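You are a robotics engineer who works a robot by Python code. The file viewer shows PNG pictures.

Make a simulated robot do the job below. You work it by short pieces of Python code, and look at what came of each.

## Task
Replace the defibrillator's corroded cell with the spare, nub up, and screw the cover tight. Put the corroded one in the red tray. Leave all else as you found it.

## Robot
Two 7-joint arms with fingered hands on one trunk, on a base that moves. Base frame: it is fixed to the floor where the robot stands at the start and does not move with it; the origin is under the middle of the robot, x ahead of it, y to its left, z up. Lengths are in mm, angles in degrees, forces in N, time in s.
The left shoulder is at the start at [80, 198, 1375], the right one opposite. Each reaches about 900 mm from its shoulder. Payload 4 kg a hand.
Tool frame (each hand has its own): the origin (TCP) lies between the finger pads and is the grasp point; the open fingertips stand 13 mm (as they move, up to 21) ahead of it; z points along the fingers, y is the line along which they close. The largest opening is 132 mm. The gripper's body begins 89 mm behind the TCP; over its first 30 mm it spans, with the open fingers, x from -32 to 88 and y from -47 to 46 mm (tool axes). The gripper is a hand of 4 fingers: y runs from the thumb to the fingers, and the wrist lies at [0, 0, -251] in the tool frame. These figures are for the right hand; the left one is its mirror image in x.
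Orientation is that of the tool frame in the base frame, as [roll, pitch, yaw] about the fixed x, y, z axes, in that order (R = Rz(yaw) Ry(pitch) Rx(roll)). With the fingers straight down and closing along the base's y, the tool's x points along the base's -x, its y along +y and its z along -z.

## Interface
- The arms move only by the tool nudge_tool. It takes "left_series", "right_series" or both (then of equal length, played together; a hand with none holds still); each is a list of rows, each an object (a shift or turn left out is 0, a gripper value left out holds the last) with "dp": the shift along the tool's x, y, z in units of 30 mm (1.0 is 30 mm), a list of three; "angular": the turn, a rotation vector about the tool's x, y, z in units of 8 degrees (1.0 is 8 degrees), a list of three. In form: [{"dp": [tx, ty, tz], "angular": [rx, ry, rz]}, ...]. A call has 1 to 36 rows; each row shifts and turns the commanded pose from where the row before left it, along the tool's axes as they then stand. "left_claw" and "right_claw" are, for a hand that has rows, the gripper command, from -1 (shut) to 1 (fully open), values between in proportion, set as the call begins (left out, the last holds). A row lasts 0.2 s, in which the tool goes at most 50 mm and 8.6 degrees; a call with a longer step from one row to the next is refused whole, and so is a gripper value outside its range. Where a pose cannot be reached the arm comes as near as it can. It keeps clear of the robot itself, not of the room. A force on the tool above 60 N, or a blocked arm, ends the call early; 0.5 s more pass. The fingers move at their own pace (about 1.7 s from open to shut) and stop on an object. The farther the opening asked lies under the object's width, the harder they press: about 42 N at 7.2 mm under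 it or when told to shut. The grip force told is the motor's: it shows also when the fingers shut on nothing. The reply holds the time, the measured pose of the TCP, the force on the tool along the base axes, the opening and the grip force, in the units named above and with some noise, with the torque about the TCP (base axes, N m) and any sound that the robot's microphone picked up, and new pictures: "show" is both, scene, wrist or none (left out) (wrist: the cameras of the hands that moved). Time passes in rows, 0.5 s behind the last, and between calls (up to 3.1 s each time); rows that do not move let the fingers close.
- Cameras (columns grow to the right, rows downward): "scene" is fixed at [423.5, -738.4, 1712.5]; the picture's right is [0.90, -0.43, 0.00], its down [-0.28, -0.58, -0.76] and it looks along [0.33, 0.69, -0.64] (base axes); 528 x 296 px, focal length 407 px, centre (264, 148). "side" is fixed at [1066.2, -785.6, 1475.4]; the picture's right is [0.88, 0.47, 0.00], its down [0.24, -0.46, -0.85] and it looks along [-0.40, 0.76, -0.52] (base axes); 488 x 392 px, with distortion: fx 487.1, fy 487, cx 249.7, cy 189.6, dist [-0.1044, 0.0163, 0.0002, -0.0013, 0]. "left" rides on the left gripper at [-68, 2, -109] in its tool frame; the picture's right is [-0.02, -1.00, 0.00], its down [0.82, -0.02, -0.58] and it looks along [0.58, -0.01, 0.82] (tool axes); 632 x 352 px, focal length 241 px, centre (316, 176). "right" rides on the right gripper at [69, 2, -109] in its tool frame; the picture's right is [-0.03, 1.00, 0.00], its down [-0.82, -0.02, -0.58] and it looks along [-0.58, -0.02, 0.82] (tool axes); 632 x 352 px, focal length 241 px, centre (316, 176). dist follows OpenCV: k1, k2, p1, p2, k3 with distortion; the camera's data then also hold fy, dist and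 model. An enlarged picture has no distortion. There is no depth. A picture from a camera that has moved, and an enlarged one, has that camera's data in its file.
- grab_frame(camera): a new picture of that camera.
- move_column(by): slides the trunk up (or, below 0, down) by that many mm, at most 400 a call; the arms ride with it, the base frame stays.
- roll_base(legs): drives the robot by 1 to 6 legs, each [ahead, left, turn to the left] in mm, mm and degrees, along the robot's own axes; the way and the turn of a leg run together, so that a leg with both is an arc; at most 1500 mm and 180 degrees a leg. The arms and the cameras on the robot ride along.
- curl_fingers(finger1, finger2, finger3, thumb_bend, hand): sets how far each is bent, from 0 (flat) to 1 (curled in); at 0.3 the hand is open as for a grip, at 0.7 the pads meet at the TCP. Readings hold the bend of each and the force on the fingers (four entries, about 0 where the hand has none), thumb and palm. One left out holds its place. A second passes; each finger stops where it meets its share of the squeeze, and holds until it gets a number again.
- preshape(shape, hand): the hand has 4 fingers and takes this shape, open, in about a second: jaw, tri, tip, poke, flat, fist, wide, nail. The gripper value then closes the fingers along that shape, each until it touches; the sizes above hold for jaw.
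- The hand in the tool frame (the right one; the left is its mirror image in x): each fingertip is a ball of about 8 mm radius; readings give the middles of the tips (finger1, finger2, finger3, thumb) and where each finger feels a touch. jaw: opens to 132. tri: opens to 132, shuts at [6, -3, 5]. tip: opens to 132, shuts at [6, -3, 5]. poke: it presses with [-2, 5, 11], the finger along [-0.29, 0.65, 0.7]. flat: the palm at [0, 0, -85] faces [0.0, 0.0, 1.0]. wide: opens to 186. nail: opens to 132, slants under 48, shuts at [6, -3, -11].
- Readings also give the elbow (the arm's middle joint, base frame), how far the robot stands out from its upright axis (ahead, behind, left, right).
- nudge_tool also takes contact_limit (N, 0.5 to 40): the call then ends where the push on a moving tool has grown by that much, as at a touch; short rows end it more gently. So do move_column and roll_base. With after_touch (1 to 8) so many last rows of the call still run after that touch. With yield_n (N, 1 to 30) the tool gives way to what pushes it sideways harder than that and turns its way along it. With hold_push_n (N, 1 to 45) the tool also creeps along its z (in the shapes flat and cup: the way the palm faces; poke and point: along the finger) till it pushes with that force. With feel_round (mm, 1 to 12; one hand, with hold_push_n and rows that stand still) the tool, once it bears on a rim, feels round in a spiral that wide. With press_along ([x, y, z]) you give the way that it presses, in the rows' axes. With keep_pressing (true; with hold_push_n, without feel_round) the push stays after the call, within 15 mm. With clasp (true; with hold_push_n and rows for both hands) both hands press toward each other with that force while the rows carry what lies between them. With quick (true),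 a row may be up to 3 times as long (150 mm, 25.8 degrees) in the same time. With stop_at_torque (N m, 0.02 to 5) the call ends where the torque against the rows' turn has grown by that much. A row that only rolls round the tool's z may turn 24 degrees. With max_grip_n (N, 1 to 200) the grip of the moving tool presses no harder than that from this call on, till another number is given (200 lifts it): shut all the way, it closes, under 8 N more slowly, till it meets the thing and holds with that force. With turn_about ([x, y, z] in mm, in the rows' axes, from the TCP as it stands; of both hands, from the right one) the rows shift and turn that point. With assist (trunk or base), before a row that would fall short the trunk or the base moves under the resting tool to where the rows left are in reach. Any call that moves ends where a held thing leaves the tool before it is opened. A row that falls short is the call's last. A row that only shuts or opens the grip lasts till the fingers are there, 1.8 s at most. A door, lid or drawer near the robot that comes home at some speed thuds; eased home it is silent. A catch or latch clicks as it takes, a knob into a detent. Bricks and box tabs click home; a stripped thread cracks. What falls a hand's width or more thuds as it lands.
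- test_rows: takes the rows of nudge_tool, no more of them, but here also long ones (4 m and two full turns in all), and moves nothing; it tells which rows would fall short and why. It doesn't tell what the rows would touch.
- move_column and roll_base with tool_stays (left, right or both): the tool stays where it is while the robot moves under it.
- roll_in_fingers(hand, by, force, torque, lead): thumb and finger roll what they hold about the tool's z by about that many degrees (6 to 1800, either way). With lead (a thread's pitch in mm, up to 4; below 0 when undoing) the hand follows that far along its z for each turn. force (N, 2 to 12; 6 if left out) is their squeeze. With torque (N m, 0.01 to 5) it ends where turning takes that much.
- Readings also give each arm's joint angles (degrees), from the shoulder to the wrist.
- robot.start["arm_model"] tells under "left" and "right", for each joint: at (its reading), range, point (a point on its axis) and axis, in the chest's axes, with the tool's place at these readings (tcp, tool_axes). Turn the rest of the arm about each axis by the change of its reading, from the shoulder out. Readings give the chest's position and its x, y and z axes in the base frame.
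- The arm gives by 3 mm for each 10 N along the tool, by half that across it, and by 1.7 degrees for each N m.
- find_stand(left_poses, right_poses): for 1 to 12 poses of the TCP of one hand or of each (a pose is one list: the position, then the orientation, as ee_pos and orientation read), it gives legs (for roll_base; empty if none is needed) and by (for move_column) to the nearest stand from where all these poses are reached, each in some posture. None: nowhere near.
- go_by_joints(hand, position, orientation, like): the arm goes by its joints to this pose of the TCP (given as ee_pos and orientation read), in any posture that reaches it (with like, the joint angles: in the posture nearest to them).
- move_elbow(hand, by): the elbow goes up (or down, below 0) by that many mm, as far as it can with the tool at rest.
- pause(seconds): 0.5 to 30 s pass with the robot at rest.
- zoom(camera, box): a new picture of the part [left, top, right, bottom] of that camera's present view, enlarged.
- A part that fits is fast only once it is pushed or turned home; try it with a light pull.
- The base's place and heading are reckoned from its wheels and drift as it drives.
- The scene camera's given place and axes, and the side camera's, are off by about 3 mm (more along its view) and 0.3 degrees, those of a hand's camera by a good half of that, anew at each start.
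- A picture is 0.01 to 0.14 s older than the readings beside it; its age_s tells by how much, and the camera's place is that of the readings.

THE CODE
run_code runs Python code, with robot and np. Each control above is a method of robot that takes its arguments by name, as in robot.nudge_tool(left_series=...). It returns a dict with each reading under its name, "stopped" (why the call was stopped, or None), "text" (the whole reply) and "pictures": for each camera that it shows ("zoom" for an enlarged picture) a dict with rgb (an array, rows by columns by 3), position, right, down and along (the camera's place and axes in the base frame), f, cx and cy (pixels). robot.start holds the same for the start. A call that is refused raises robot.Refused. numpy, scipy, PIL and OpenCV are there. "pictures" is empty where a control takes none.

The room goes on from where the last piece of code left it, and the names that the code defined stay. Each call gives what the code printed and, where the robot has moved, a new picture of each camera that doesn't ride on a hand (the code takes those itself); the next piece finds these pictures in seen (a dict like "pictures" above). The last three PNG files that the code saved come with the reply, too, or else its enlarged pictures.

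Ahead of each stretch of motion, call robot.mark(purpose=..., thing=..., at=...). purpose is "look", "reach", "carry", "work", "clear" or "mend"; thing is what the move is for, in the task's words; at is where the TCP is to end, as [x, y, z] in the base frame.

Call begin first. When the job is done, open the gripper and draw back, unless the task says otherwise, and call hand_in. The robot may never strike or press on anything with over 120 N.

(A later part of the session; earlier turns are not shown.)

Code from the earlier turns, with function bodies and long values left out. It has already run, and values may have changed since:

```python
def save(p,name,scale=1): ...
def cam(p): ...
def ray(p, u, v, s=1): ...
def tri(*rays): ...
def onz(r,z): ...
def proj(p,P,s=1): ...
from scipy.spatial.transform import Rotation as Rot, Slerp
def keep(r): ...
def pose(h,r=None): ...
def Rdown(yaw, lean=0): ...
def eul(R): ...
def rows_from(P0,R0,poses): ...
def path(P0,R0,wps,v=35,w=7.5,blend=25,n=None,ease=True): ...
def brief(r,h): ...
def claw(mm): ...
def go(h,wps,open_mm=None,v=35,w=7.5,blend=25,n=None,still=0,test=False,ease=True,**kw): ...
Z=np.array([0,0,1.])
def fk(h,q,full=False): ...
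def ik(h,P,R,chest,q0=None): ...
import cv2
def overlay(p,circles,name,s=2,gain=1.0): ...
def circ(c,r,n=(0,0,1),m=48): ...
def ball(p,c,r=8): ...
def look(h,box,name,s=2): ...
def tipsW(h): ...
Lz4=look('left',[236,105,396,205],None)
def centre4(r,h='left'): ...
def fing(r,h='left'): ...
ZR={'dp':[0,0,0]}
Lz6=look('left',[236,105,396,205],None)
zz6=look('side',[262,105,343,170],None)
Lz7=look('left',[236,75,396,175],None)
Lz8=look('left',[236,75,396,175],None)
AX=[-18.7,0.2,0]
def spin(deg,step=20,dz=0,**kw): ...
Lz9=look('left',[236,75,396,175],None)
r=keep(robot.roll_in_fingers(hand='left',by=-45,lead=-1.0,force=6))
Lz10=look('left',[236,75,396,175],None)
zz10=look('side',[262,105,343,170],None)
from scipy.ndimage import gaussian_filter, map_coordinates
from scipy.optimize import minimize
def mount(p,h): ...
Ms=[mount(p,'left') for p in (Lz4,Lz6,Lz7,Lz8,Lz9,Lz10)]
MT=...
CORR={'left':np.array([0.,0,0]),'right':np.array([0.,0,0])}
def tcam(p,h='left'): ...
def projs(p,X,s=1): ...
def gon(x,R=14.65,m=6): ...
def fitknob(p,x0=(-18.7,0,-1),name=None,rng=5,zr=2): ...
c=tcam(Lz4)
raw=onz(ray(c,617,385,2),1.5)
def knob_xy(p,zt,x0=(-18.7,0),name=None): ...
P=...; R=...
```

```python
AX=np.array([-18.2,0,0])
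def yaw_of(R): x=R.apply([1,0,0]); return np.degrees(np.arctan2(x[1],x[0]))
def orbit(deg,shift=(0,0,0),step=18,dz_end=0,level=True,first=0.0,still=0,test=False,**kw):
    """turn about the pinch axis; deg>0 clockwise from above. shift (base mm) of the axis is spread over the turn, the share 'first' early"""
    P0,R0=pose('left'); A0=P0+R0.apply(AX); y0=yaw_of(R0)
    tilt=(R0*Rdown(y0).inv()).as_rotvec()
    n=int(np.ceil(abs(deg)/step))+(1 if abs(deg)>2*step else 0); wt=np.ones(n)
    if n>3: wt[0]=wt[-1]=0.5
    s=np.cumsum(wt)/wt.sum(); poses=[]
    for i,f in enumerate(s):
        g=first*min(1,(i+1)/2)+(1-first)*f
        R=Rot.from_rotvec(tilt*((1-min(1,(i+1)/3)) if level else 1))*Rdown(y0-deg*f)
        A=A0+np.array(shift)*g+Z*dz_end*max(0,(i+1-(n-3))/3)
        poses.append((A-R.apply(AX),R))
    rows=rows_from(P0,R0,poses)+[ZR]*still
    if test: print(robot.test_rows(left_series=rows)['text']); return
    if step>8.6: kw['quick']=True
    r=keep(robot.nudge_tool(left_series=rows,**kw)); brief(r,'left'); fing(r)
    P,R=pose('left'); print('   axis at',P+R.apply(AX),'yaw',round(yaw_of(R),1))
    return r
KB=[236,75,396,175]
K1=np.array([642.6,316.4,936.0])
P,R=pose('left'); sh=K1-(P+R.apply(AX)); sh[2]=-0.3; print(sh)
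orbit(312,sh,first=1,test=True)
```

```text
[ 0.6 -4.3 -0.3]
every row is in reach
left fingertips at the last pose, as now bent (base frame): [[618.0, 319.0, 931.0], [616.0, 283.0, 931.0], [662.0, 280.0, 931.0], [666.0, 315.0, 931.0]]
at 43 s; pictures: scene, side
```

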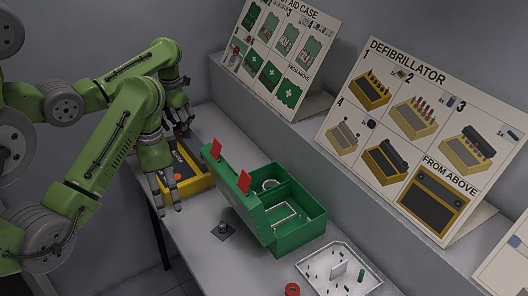

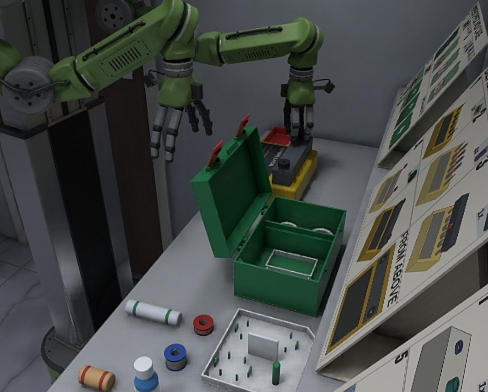

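```python
robot.mark(purpose='work',thing="wind back for the next stroke on the far knob nut",at=[641.,298.,936.])
r=orbit(312,(0.4,-3.8,-0.3),first=1,left_claw=claw(40))
p=look('left',KB,None); k,ph,zf=knob_xy(p,0,name='a.png'); P,R=pose('left'); print(k,ph,zf,P+R.apply(k))
q=look('side',[262,105,343,170],None); overlay(q,[],'b.png',2,1.8)
```

```text
t 46.7 stop: None | left pos [640.8, 299.2, 934.4] ori [-179.9, 0.2, -94.8] F [0.9, 0.2, 0.3] M [0.0, 0.01, -0.01] open 39.8 grip 0.0
   > left joints allow a turn about the tool's z of: [40.0, -330.0]
   tips [[-17.5, 28.2, 4.2], [17.7, 27.8, 5.3], [18.1, -27.8, 5.0], [-18.0, -27.7, 5.6]] ff [0.0, 0.0, 0.0, 0.1, 0.0, 0.1] touch None meanF None j7 -135.1
   axis at [642.32 317.34 934.46] yaw -94.8
[-16.89  -0.28   0.  ] 16.93275238528521 3.2042723796986556 [642.5  316.01 934.46]
at 47 s; pictures: scene, side, a.png, b.png
```

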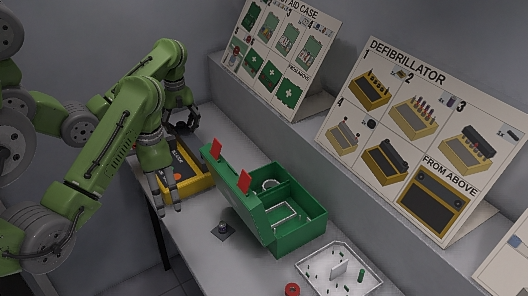

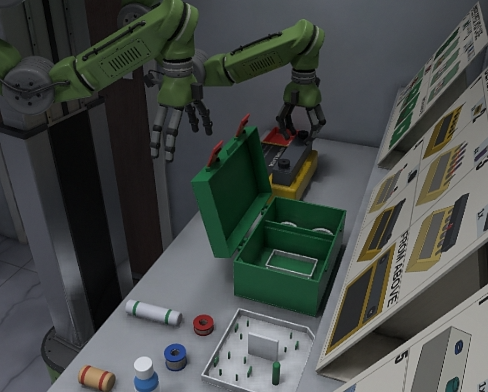

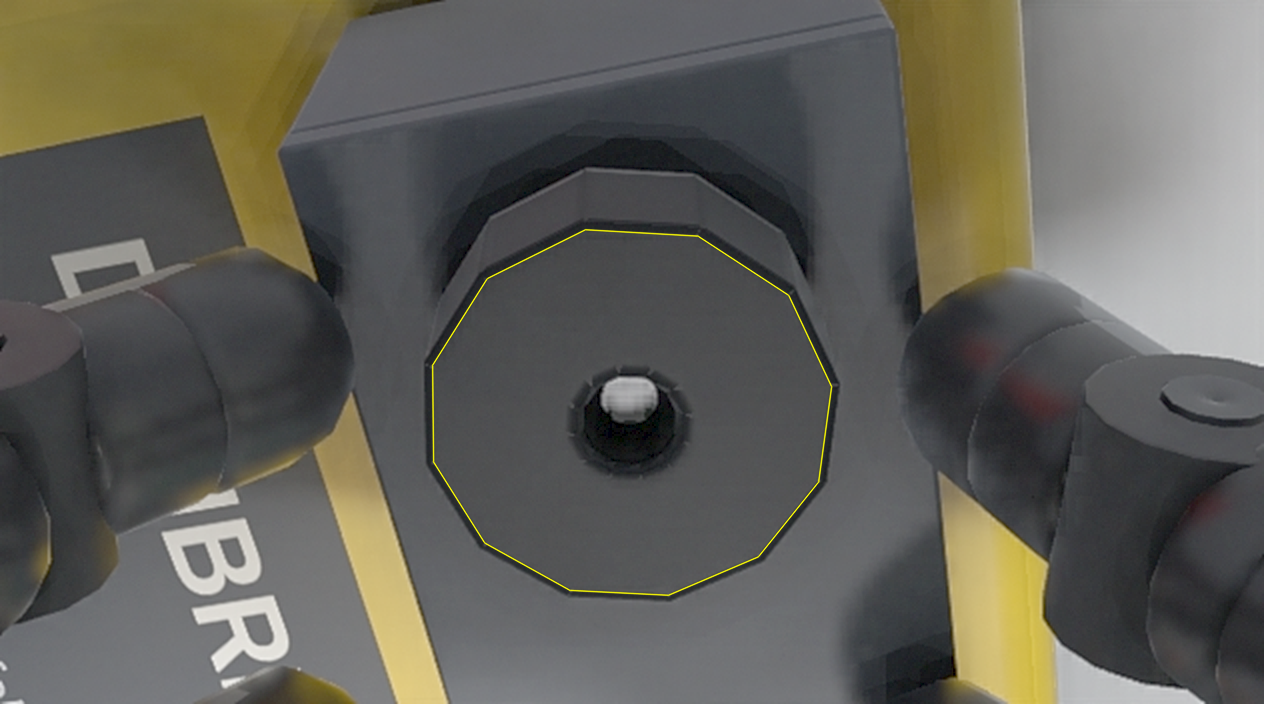

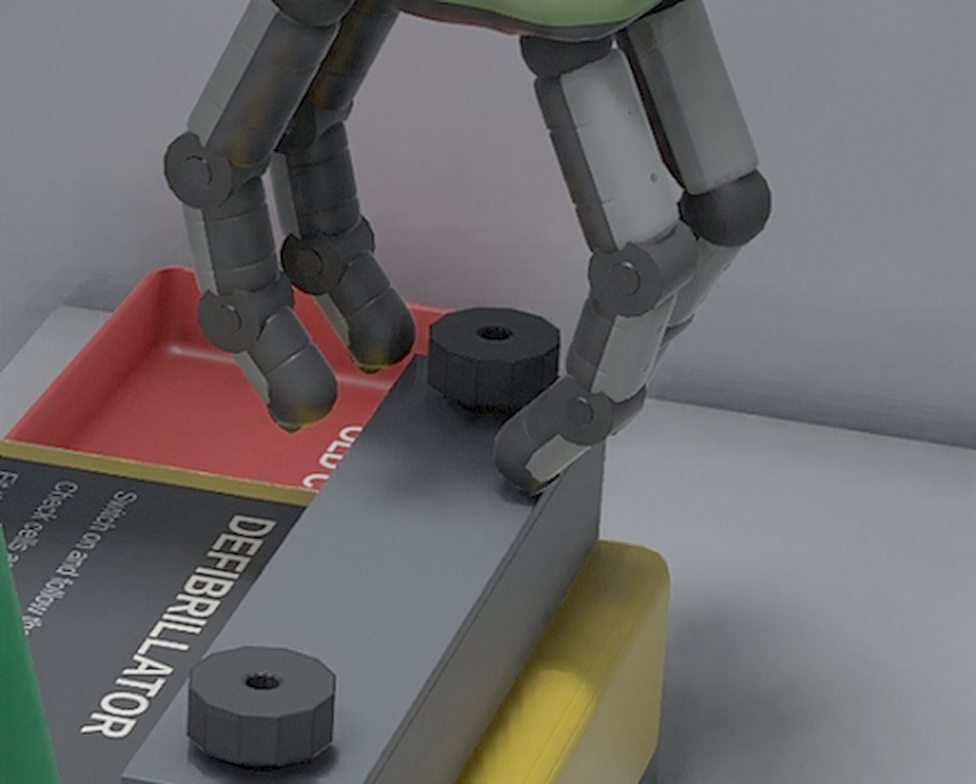

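```python
robot.mark(purpose='work',thing="unscrew the far knob nut",at=[628.,305.,938.])
r=keep(robot.nudge_tool(left_series=[{'dp':[0.3/30,-0.2/30,-1.0/30]},ZR,ZR],left_claw=-1,max_grip_n=10)); brief(r,'left'); fing(r)
r=orbit(-315,(0,0,1.3),dz_end=1.5,step=15,still=2)
p=look('left',KB,None); k,ph,zf=knob_xy(p,0,name='a.png'); P,R=pose('left'); print(k,ph,zf,P+R.apply(k))
q=look('side',[262,105,343,170],None); overlay(q,[],'b.png',2,1.8)
```

```text
t 47.9 stop: None | left pos [640.4, 300.3, 936.0] ori [180.0, 0.0, -94.4] F [0.7, 0.1, 0.1] M [0.0, 0.0, -0.01] open 21.9 grip 0.1
   > left joints allow a turn about the tool's z of: [40.0, -330.0]
   tips [[-18.0, 22.3, 6.1], [17.9, 16.0, 5.0], [18.1, -13.6, 4.6], [-17.8, -22.0, 5.7]] ff [0.7, 0.0, 0.1, 0.0, 0.7, 0.1] touch [[-18.3, 13.8, 6.1], None, None, [-18.2, -14.6, 5.8]] meanF [0.45, 0.39, 0.25] j7 -135.5
t 52.8 stop: None | left pos [627.7, 306.0, 937.2] ori [180.0, 0.0, -139.7] F [0.4, -1.6, -4.1] M [-0.08, 0.05, -0.04] open 15.9 grip 9.9
   > left joints allow a turn about the tool's z of: [360.0, -10.0]
   tips [[-18.4, 19.7, 5.7], [18.9, 7.6, 3.7], [18.3, -4.1, 4.4], [-18.2, -20.7, 5.0]] ff [7.9, 0.0, 0.0, 0.0, 8.9, 0.0] touch [[-18.1, 13.3, 4.5], None, None, [-19.4, -15.4, 4.7]] meanF [0.13, -1.62, -3.12] j7 155.2
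   axis at [641.58 317.77 937.2 ] yaw -139.7
[-18.51  -0.37   0.  ] 25.8648617695971 2.276482835925222 [642.06 317.69 937.2 ]
at 53 s; pictures: scene, side, a.png, b.png
```

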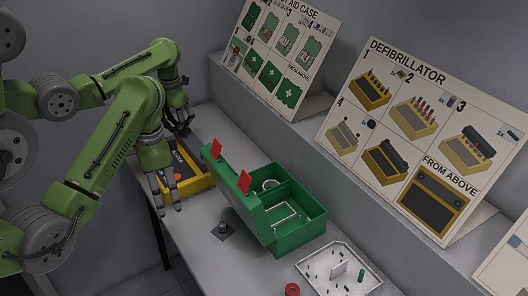

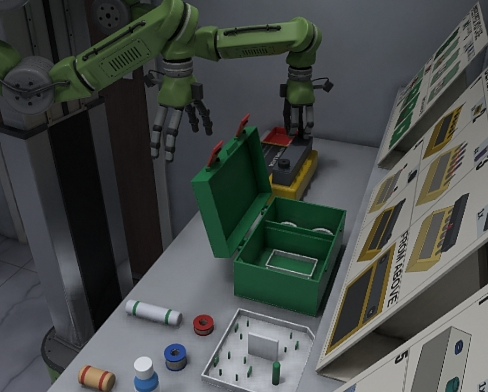

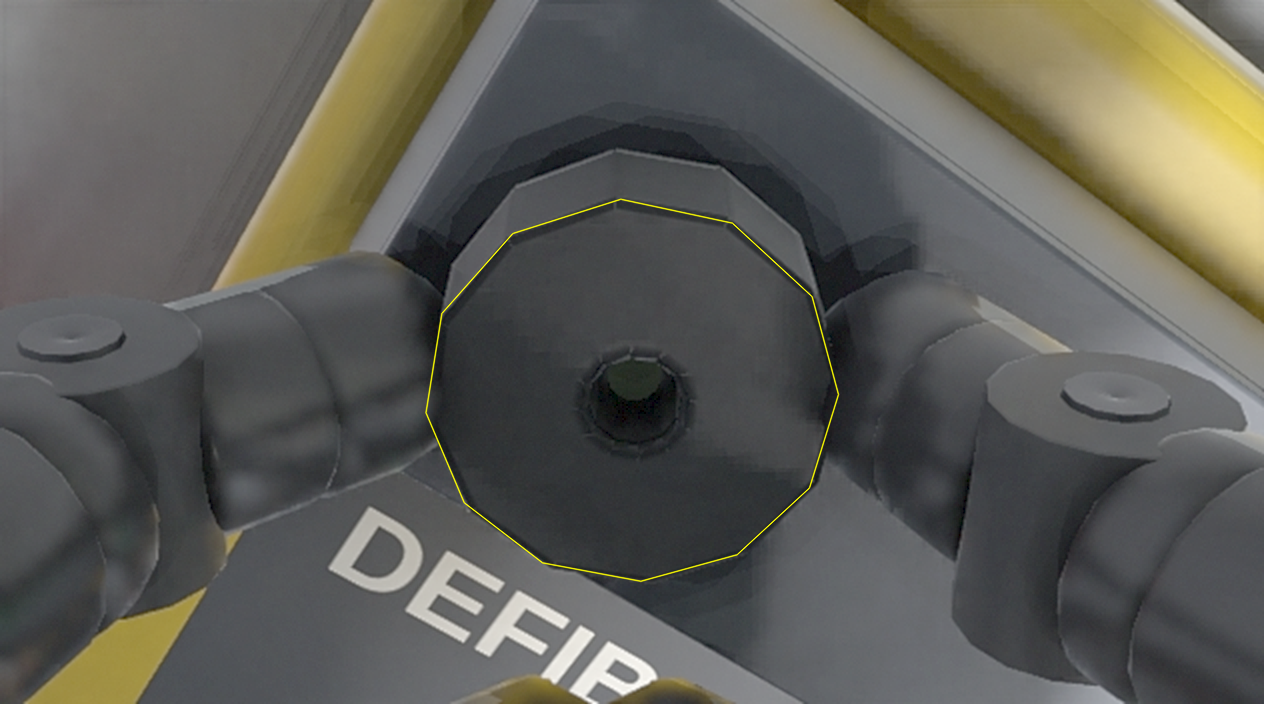

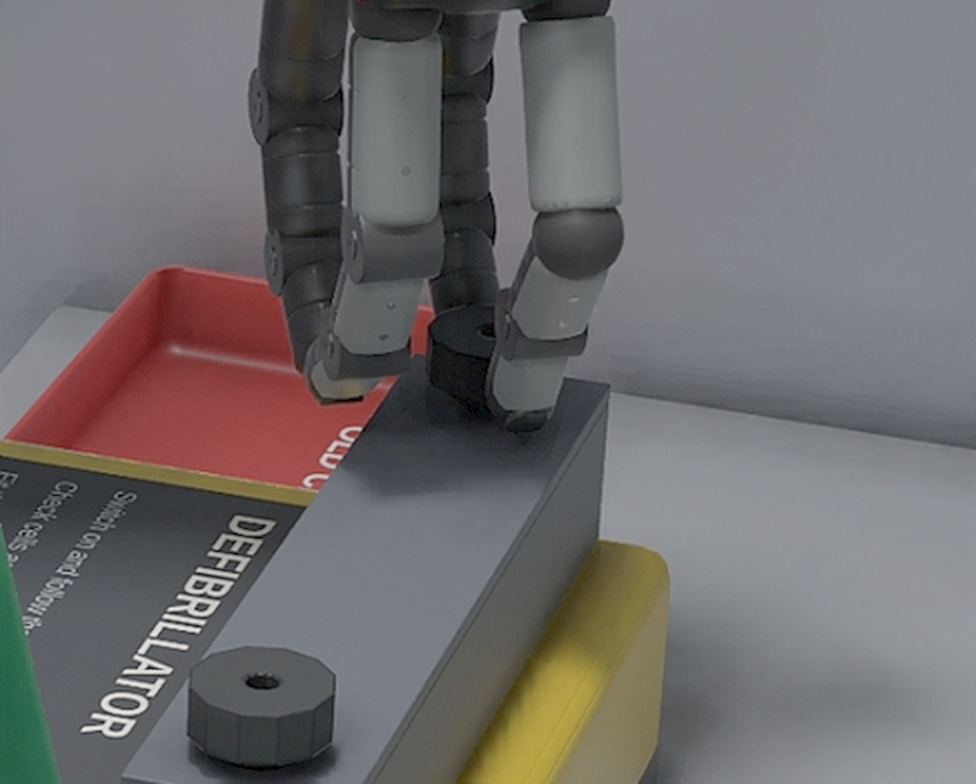

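```python
SB=[262,105,343,170]
def rise(q,ref,box):
    g=lambda p: cv2.resize(p['rgb'].astype(np.float32).mean(2),None,fx=4,fy=4,interpolation=cv2.INTER_CUBIC)
    a,b=g(ref),g(q); x0,y0,x1,y1=[2*v for v in box]
    m=cv2.matchTemplate(b[y0-80:y1+40,x0-30:x1+30],a[y0:y1,x0:x1],cv2.TM_CCOEFF_NORMED); _,mx,_,loc=cv2.minMaxLoc(m)
    return round((loc[0]-30)/2/4.55,2),round(-(loc[1]-80)/2/4.09,2),round(mx,2)
HB1=(470,322,524,350)
TURN={'far':470}
def windback(deg,dz,name=None):
    P,R=pose('left')
    r=orbit(deg,(0,0,dz),first=1,step=20,left_claw=claw(40))
    p=look('left',KB,None); k,ph,zf=knob_xy(p,-0.5,name=name); print('   knob in tool',k,round(ph,1),round(zf,1))
    return k
def pinch(k,dz=0,g=10):
    d=np.clip(np.array([k[0]-AX[0],k[1],0]),-2.5,2.5); d[2]=dz
    r=keep(robot.nudge_tool(left_series=[{'dp':(d/30).tolist()},ZR,ZR],left_claw=-1,max_grip_n=g)); return r
def undo_cycle(which,ref,hb,deg=315):
    robot.mark(purpose='work',thing=f"unscrew the {which} knob nut",at=pose('left')[0].tolist())
    k=windback(deg,-1.2,'a.png')
    q=look('side',SB,None); print('   side shift',rise(q,ref,hb),'after',TURN[which],'deg'); overlay(q,[],'b.png',2,1.8)
    pinch(k)
    r=orbit(-deg,(0,0,0.9),dz_end=1.5,step=15,still=2); TURN[which]+=deg
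    return r['left_mean force'][2]
for i in range(2):
    f=undo_cycle('far',zz6,HB1); print('PULL',f)
    if f>-1.3: break
p=look('left',KB,None); print(knob_xy(p,0,name='c.png'))
```

```text
t 56.7 stop: None | left pos [641.6, 298.6, 939.5] ori [-179.8, 0.1, -95.1] F [-0.3, 0.2, 0.6] M [0.0, -0.02, 0.03] open 40.4 grip 0.0
   > left joints allow a turn about the tool's z of: [40.0, -330.0]
   tips [[-18.1, 27.9, 4.8], [18.6, 28.5, 4.1], [18.2, -28.0, 4.9], [-18.3, -27.6, 5.2]] ff [0.0, 0.1, 0.1, 0.1, 0.0, 0.0] touch None meanF None j7 -137.4
   axis at [643.22 316.73 939.53] yaw -95.1
   knob in tool [-20.     0.56  -0.5 ] 11.4 2.9
   side shift (0.0, 1.22, 0.96) after 470 deg
t 62.7 stop: None | left pos [629.4, 308.1, 941.2] ori [-180.0, 0.1, -139.5] F [0.0, -2.3, -1.0] M [-0.06, 0.01, -0.07] open 16.8 grip 10.3
   > left joints allow a turn about the tool's z of: [360.0, -10.0]
   tips [[-18.3, 19.3, 5.5], [17.9, 6.0, 3.7], [18.2, -4.9, 3.9], [-17.4, -21.3, 4.8]] ff [7.8, 0.0, 0.0, 0.0, 10.0, 0.1] touch [[-17.6, 12.5, 5.1], None, None, [-18.6, -16.6, 4.9]] meanF [1.02, -2.46, -0.15] j7 158.5
   axis at [643.24 319.92 941.23] yaw -139.5
PULL -0.15
(array([-17.73,  -0.84,   0.  ]), np.float64(18.999668666160247), np.float64(2.7906879598808443))
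at 63 s; pictures: scene, side, a.png, b.png, c.png
```

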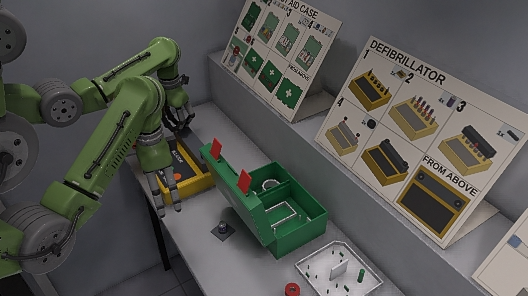

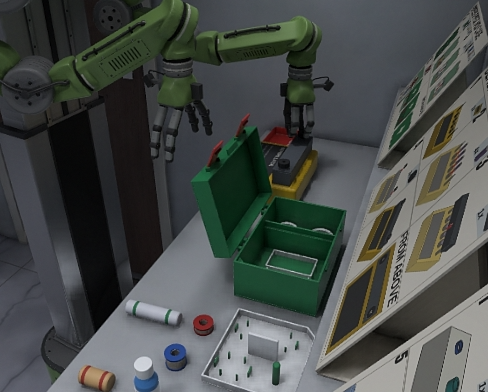

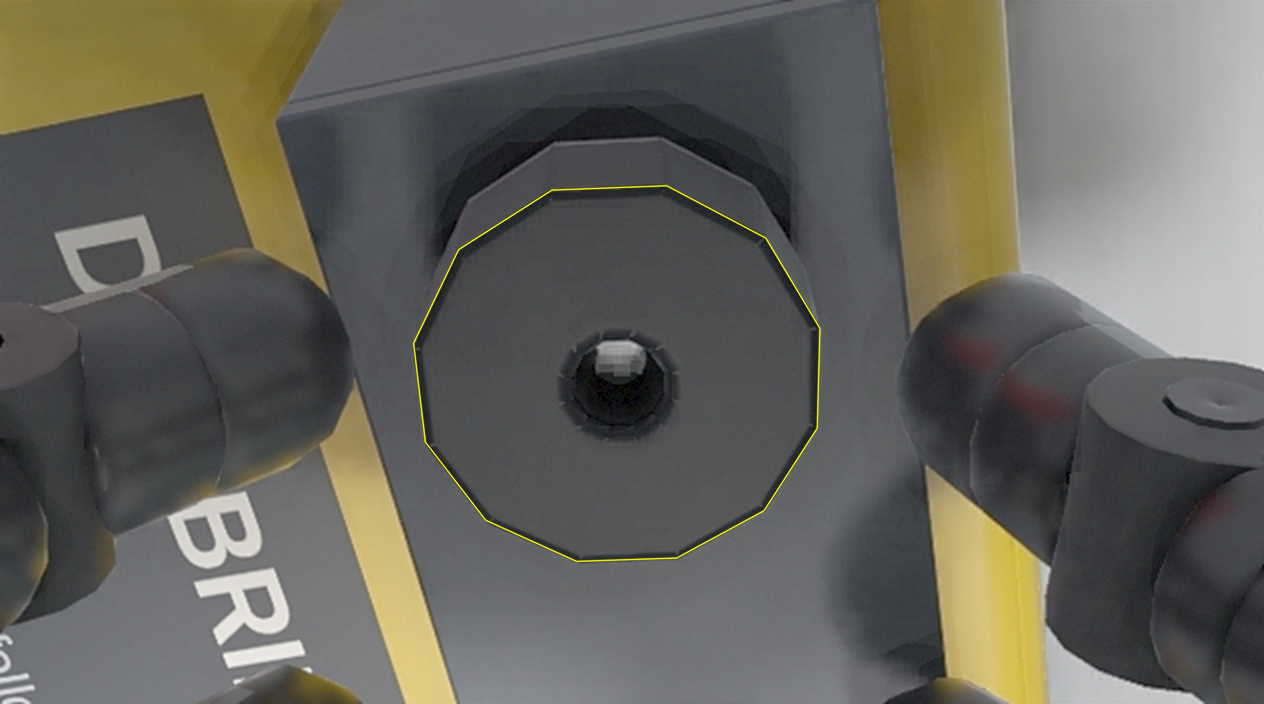

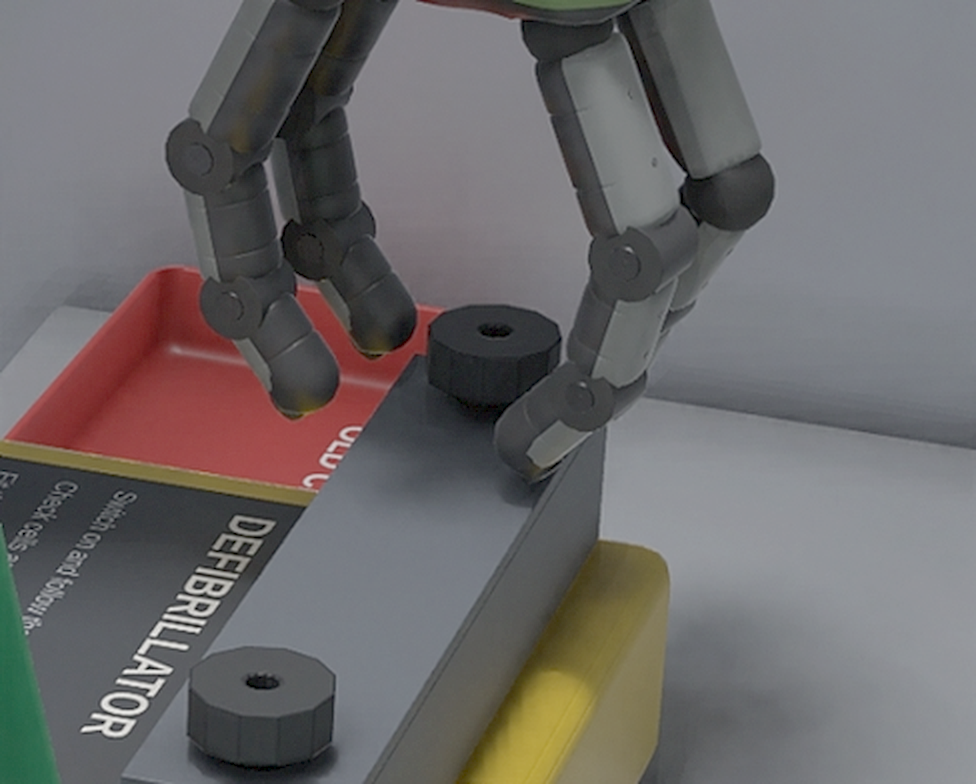

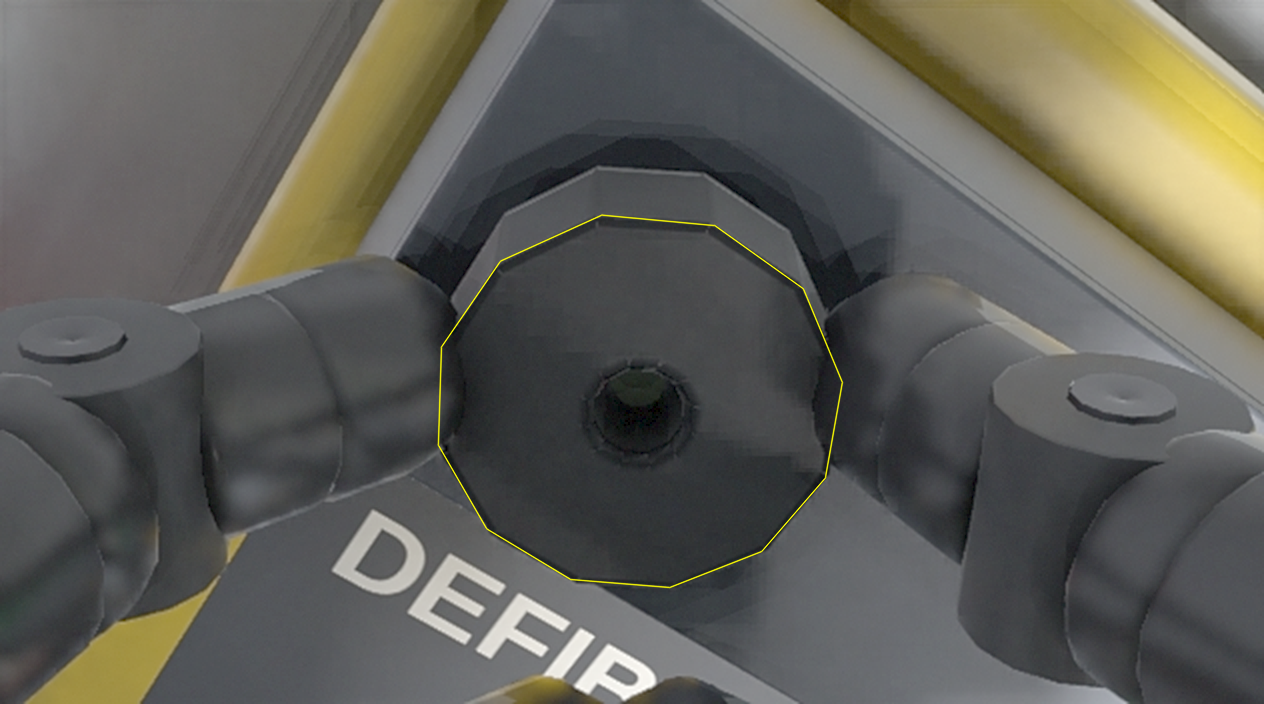

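```python
q0=look('side',SB,None); overlay(q0,[],'a.png',2,2.0)
robot.mark(purpose='carry',thing="lift the far knob nut off its stud",at=[629.4,307.3,946.])
P,R=pose('left')
r=go('left',[(P+[0.2,-0.7,4],R)],v=2,still=2,ease=False,contact_limit=4); fing(r)
q=look('side',SB,None); overlay(q,[],'b.png',2,2.0)
p=look('left',KB,None); print(knob_xy(p,2,name='c.png'))
```

```text
t 63.9 stop: stopped in row 4 (left hand): the force on the tool changed by as much as was asked; the commanded pose now lies on the row's line, as far along as the tool got | left pos [629.3, 307.6, 941.7] ori [-179.8, 0.1, -139.6] F [0.0, -0.2, -1.8] M [-0.02, 0.0, -0.05] open 17.4 grip 9.5
   > left joints allow a turn about the tool's z of: [360.0, -10.0]
   > stopped in row 4 (left hand): the force on the tool changed by as much as was asked; the commanded pose now lies on the row's line, as far along as the tool got
   tips [[-18.3, 19.3, 5.5], [17.9, 6.0, 3.7], [18.2, -4.9, 3.9], [-18.7, -20.3, 5.3]] ff [8.2, 0.0, 0.0, 0.1, 9.5, 0.0] touch [[-18.2, 13.9, 5.7], None, None, [-17.7, -14.6, 5.8]] meanF None j7 158.5
(array([-17.38,  -0.66,   2.  ]), np.float64(15.398759247654638), np.float64(3.2629844130962296))
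at 64 s; pictures: scene, side, a.png, b.png, c.png
```

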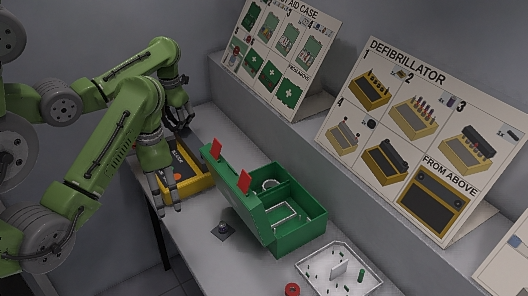

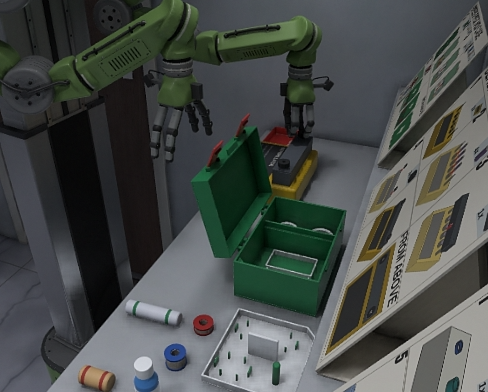

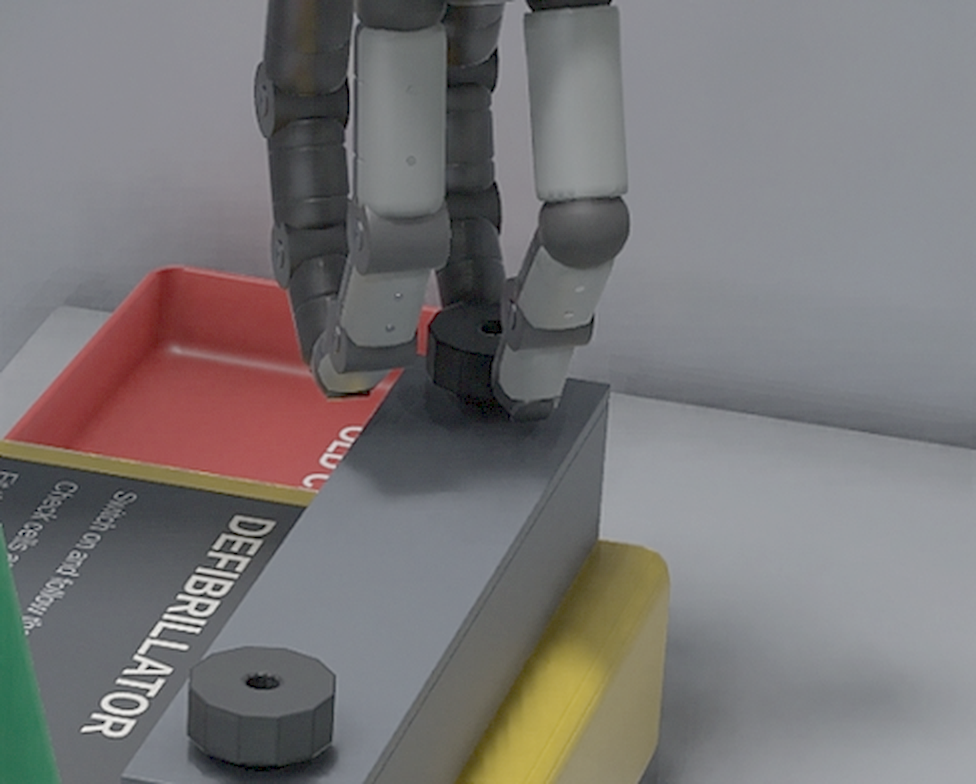

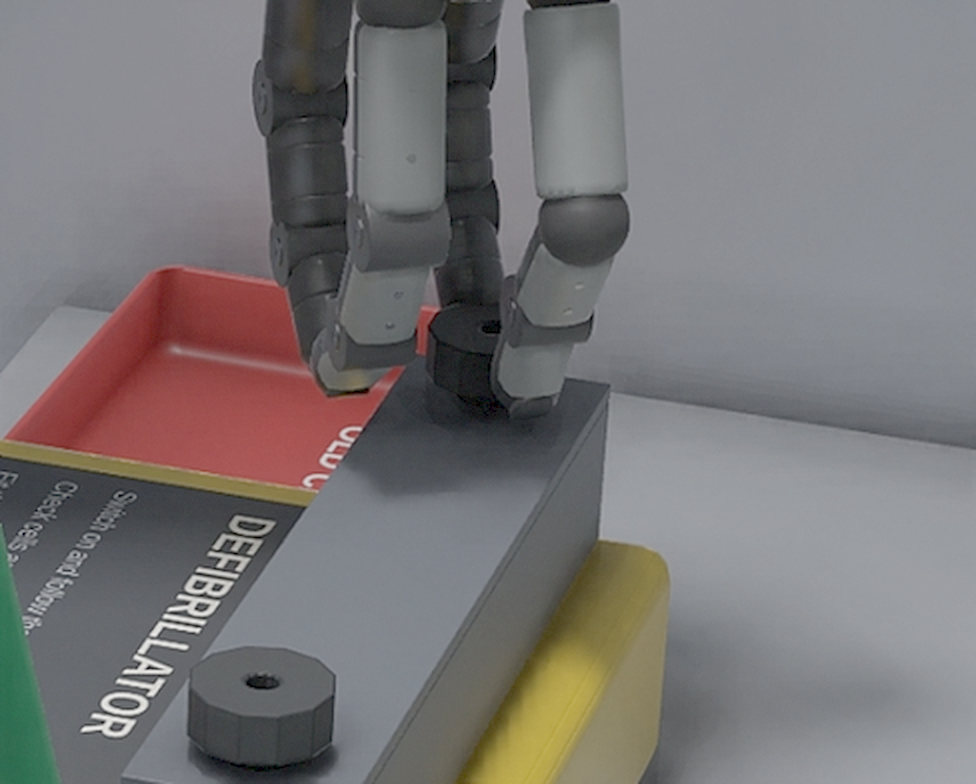

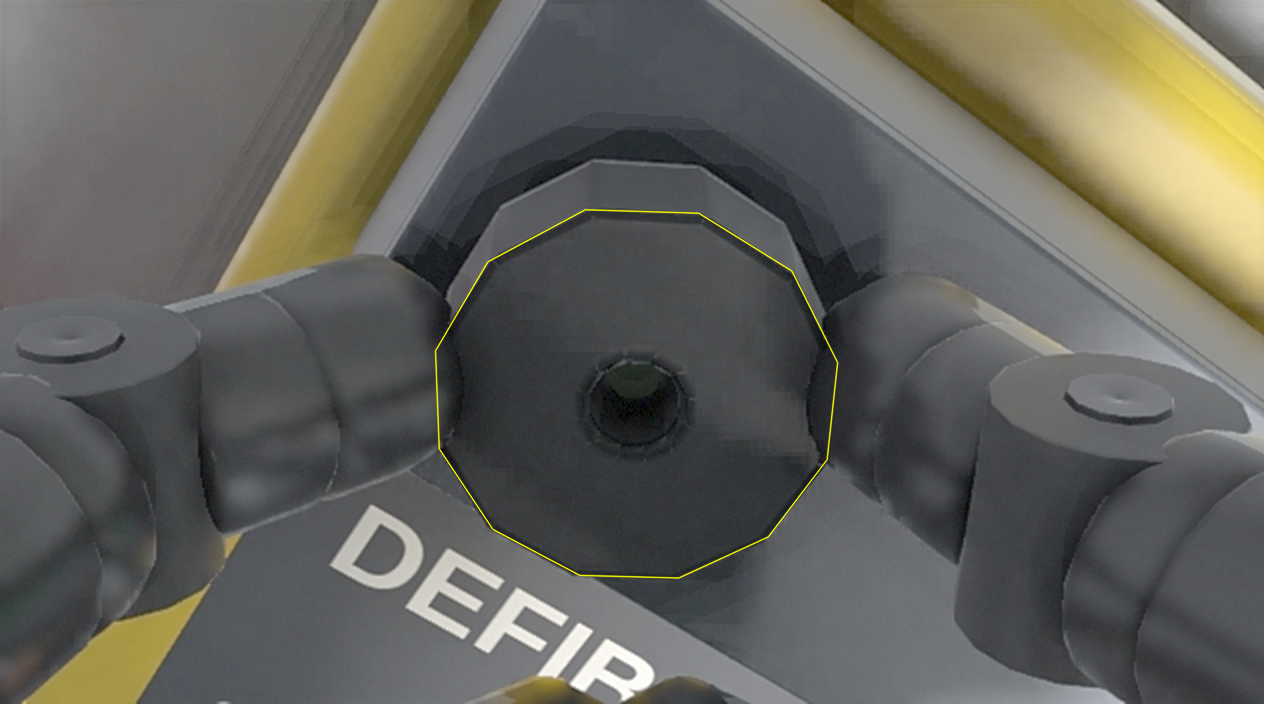

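```python
KZ={'far':935.5,'near':935.5}; KXY={'far':np.array([642.6,316.4])}
def ktop(which): return KZ[which]+TURN[which]/360
def windback(which,deg,name=None,dz=-0.7):
    P,R=pose('left'); A=P+R.apply(AX)
    sh=np.r_[KXY[which],ktop(which)+dz]-A
    r=orbit(deg,sh,first=1,step=20,left_claw=claw(40))
    P,R=pose('left'); zt=P[2]-ktop(which)
    p=look('left',KB,None); k,ph,zf=knob_xy(p,zt,name=name); print('   knob in tool',k,round(ph,1),round(zf,1),'base',P+R.apply(k))
    return k
def undo_cycle(which,ref,hb,deg=305):
    robot.mark(purpose='work',thing=f"unscrew the {which} knob nut",at=pose('left')[0].tolist())
    k=windback(which,deg,'a.png')
    q=look('side',SB,None); print('   side shift',rise(q,ref,hb),'after',TURN[which],'deg'); overlay(q,[],'b.png',2,1.8)
    pinch(k,dz=float(np.clip(k[2]+0.7,-2,2)))
    z0=pose('left')[0][2]
    r=orbit(-deg,step=8.55,level=False,hold_push_n=2,press_along=[0,0,-1]) if deg<=295 else None
    TURN[which]+=deg
    return pose('left')[0][2]-z0
d=undo_cycle('far',zz6,HB1,deg=295); print('ROSE',d)
p=look('left',KB,None); print(knob_xy(p,0,name='c.png'))
```

```text
t 67.5 stop: None | left pos [648.0, 298.6, 936.5] ori [-180.0, 0.1, -74.8] F [-0.3, -0.1, 1.0] M [0.01, -0.01, 0.01] open 41.0 grip 0.1
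   > left joints allow a turn about the tool's z of: [60.0, -310.0]
   tips [[-17.8, 27.8, 5.3], [19.0, 28.1, 5.1], [17.8, -27.6, 5.4], [-18.4, -27.3, 4.7]] ff [0.0, 0.0, 0.1, 0.1, 0.0, 0.0] touch None meanF None j7 -113.7
   axis at [643.23 316.16 936.53] yaw -74.8
   knob in tool [-19.58   0.2   -1.18] 28.2 1.2 base [642.68 317.44 937.71]
   side shift (0.0, 1.96, 0.96) after 785 deg
t 76.2 stop: None | left pos [628.7, 304.6, 943.0] ori [179.8, -0.2, -139.5] F [1.1, 0.3, -2.3] M [-0.05, 0.03, -0.05] open 15.2 grip 9.9
   > left joints allow a turn about the tool's z of: [360.0, -10.0]
   tips [[-18.5, 20.6, 5.1], [17.7, 7.2, 4.6], [18.2, -4.4, 4.6], [-18.0, -19.6, 4.7]] ff [7.8, 0.0, 0.0, 0.0, 8.4, 0.0] touch [[-19.2, 15.2, 4.8], None, None, [-18.9, -14.8, 5.1]] meanF None j7 156.2
   axis at [642.54 316.42 942.94] yaw -139.5
ROSE 5.7999999999999545
(array([-20.6 ,  -0.02,   0.  ]), np.float64(9.519620025774302), np.float64(4.538811677410654))
at 76 s; pictures: scene, side, a.png, b.png, c.png
```

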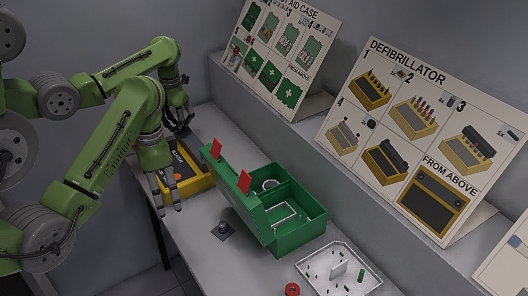

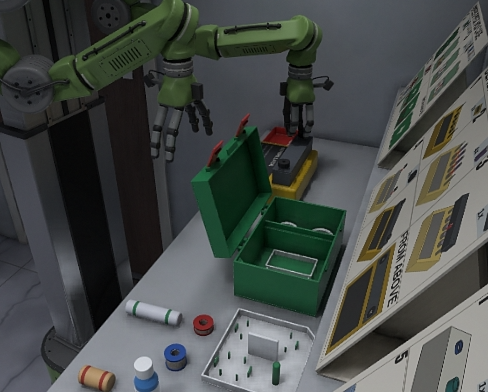

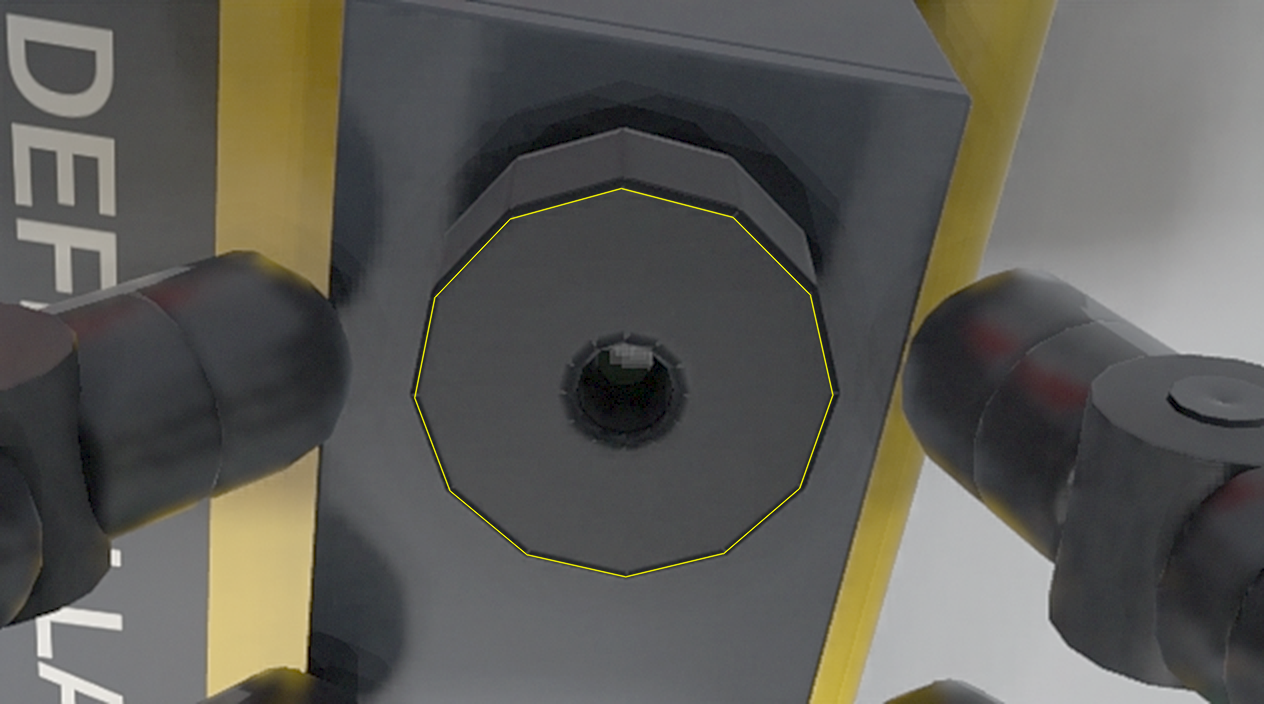

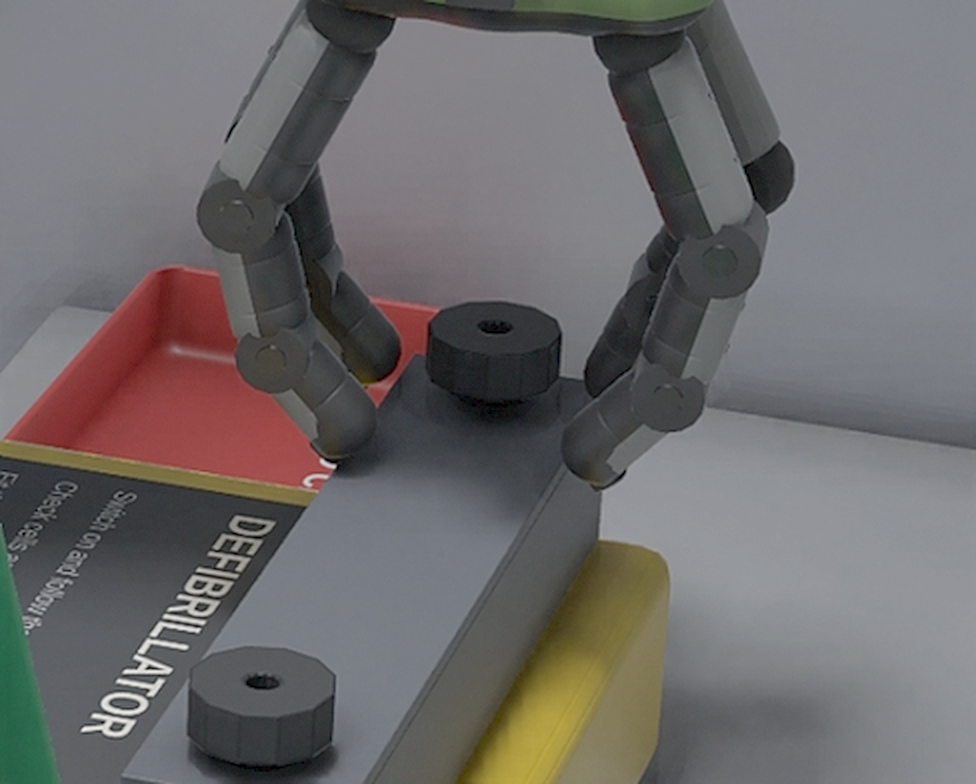

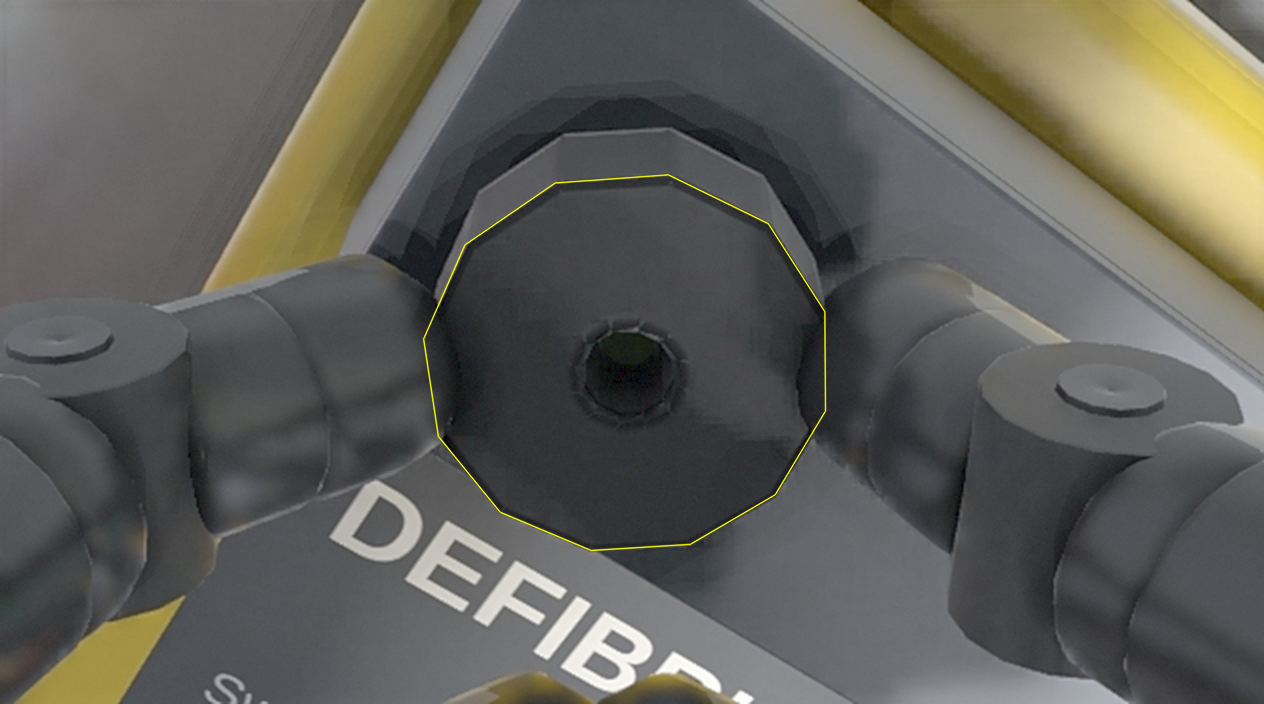

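```python
def undo_cycle(which,ref,hb,deg=325):
    robot.mark(purpose='work',thing=f"unscrew the {which} knob nut",at=pose('left')[0].tolist())
    k=windback(which,deg,'a.png')
    q=look('side',SB,None); print('   side shift',rise(q,ref,hb),'after',TURN[which],'deg')
    pinch(k,dz=float(np.clip(k[2]+1.0,-2,2)))
    r=orbit(-deg,(0,0,deg/360),dz_end=2.6,step=16,level=False); TURN[which]+=deg
    q=look('side',SB,None); overlay(q,[],'b.png',2,1.8)
    return r['left_contact_force'][2]
for i in range(2):
    f=undo_cycle('far',zz6,HB1); print('PULL',f)
    if f>-1.5: break
p=look('left',KB,None); print(knob_xy(p,0,name='c.png'))
```

```text
t 80.2 stop: None | left pos [638.6, 297.7, 939.5] ori [-179.7, 0.0, -104.6] F [0.1, 0.3, 0.0] M [0.02, 0.02, 0.01] open 39.6 grip 0.0
   > left joints allow a turn about the tool's z of: [30.0, -340.0]
   tips [[-17.7, 28.1, 4.3], [17.9, 27.5, 5.6], [17.6, -28.0, 5.8], [-18.1, -27.8, 4.7]] ff [0.0, 0.0, 0.0, 0.0, 0.0, 0.0] touch None meanF None j7 -145.5
   axis at [643.19 315.31 939.5 ] yaw -104.6
   knob in tool [-18.93   0.89   1.  ] 28.8 1.0 base [642.51 316.24 938.5 ]
   side shift (0.0, 2.69, 0.96) after 1080 deg
t 86.2 stop: None | left pos [627.0, 305.3, 937.1] ori [-179.9, 0.4, -139.4] F [5.0, 1.0, -2.1] M [-0.03, -0.03, -0.07] open 15.5 grip 10.2
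   > left joints allow a turn about the tool's z of: [360.0, -10.0]
   tips [[-17.2, 18.8, 4.5], [19.1, 5.6, 4.8], [18.9, -3.4, 5.3], [-19.1, -21.3, 4.9]] ff [7.8, 0.0, 0.1, 0.0, 10.1, 0.0] touch [[-18.3, 14.0, 4.6], None, None, [-19.2, -14.7, 5.0]] meanF None j7 159.2
   axis at [640.82 317.14 937.23] yaw -139.4
PULL -2.1
t 90.2 stop: None | left pos [640.4, 299.0, 939.4] ori [179.9, -0.2, -104.7] F [-0.2, 0.6, 0.6] M [-0.01, 0.02, 0.06] open 39.2 grip 0.0
   > left joints allow a turn about the tool's z of: [30.0, -340.0]
   tips [[-18.0, 27.6, 4.6], [17.8, 28.2, 5.5], [17.2, -27.8, 4.8], [-18.8, -28.2, 6.0]] ff [0.0, 0.0, 0.1, 0.1, 0.0, 0.0] touch None meanF None j7 -134.9
   axis at [645.02 316.6  939.34] yaw -104.7
   knob in tool [-17.8    1.36  -0.  ] 26.0 1.3 base [643.6  316.56 939.34]
   side shift (0.11, 3.55, 0.96) after 1405 deg
t 96.0 stop: None | left pos [627.1, 304.6, 943.9] ori [179.9, -0.3, -139.3] F [1.7, -0.4, -0.5] M [-0.02, -0.01, -0.03] open 15.1 grip 10.1
   > left joints allow a turn about the tool's z of: [360.0, -10.0]
   tips [[-18.3, 19.9, 5.3], [18.5, 6.1, 3.8], [18.3, -5.3, 4.6], [-18.8, -20.5, 5.8]] ff [8.5, 0.0, 0.0, 0.0, 9.4, 0.0] touch [[-17.7, 13.9, 5.3], None, None, [-19.4, -14.9, 5.3]] meanF None j7 160.3
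   axis at [640.9  316.47 943.8 ] yaw -139.3
PULL -0.5
(array([-18.45,  -0.17,   0.  ]), np.float64(21.23273133494773), np.float64(3.222840265109695))
at 96 s; pictures: scene, side, a.png, b.png, c.png
```

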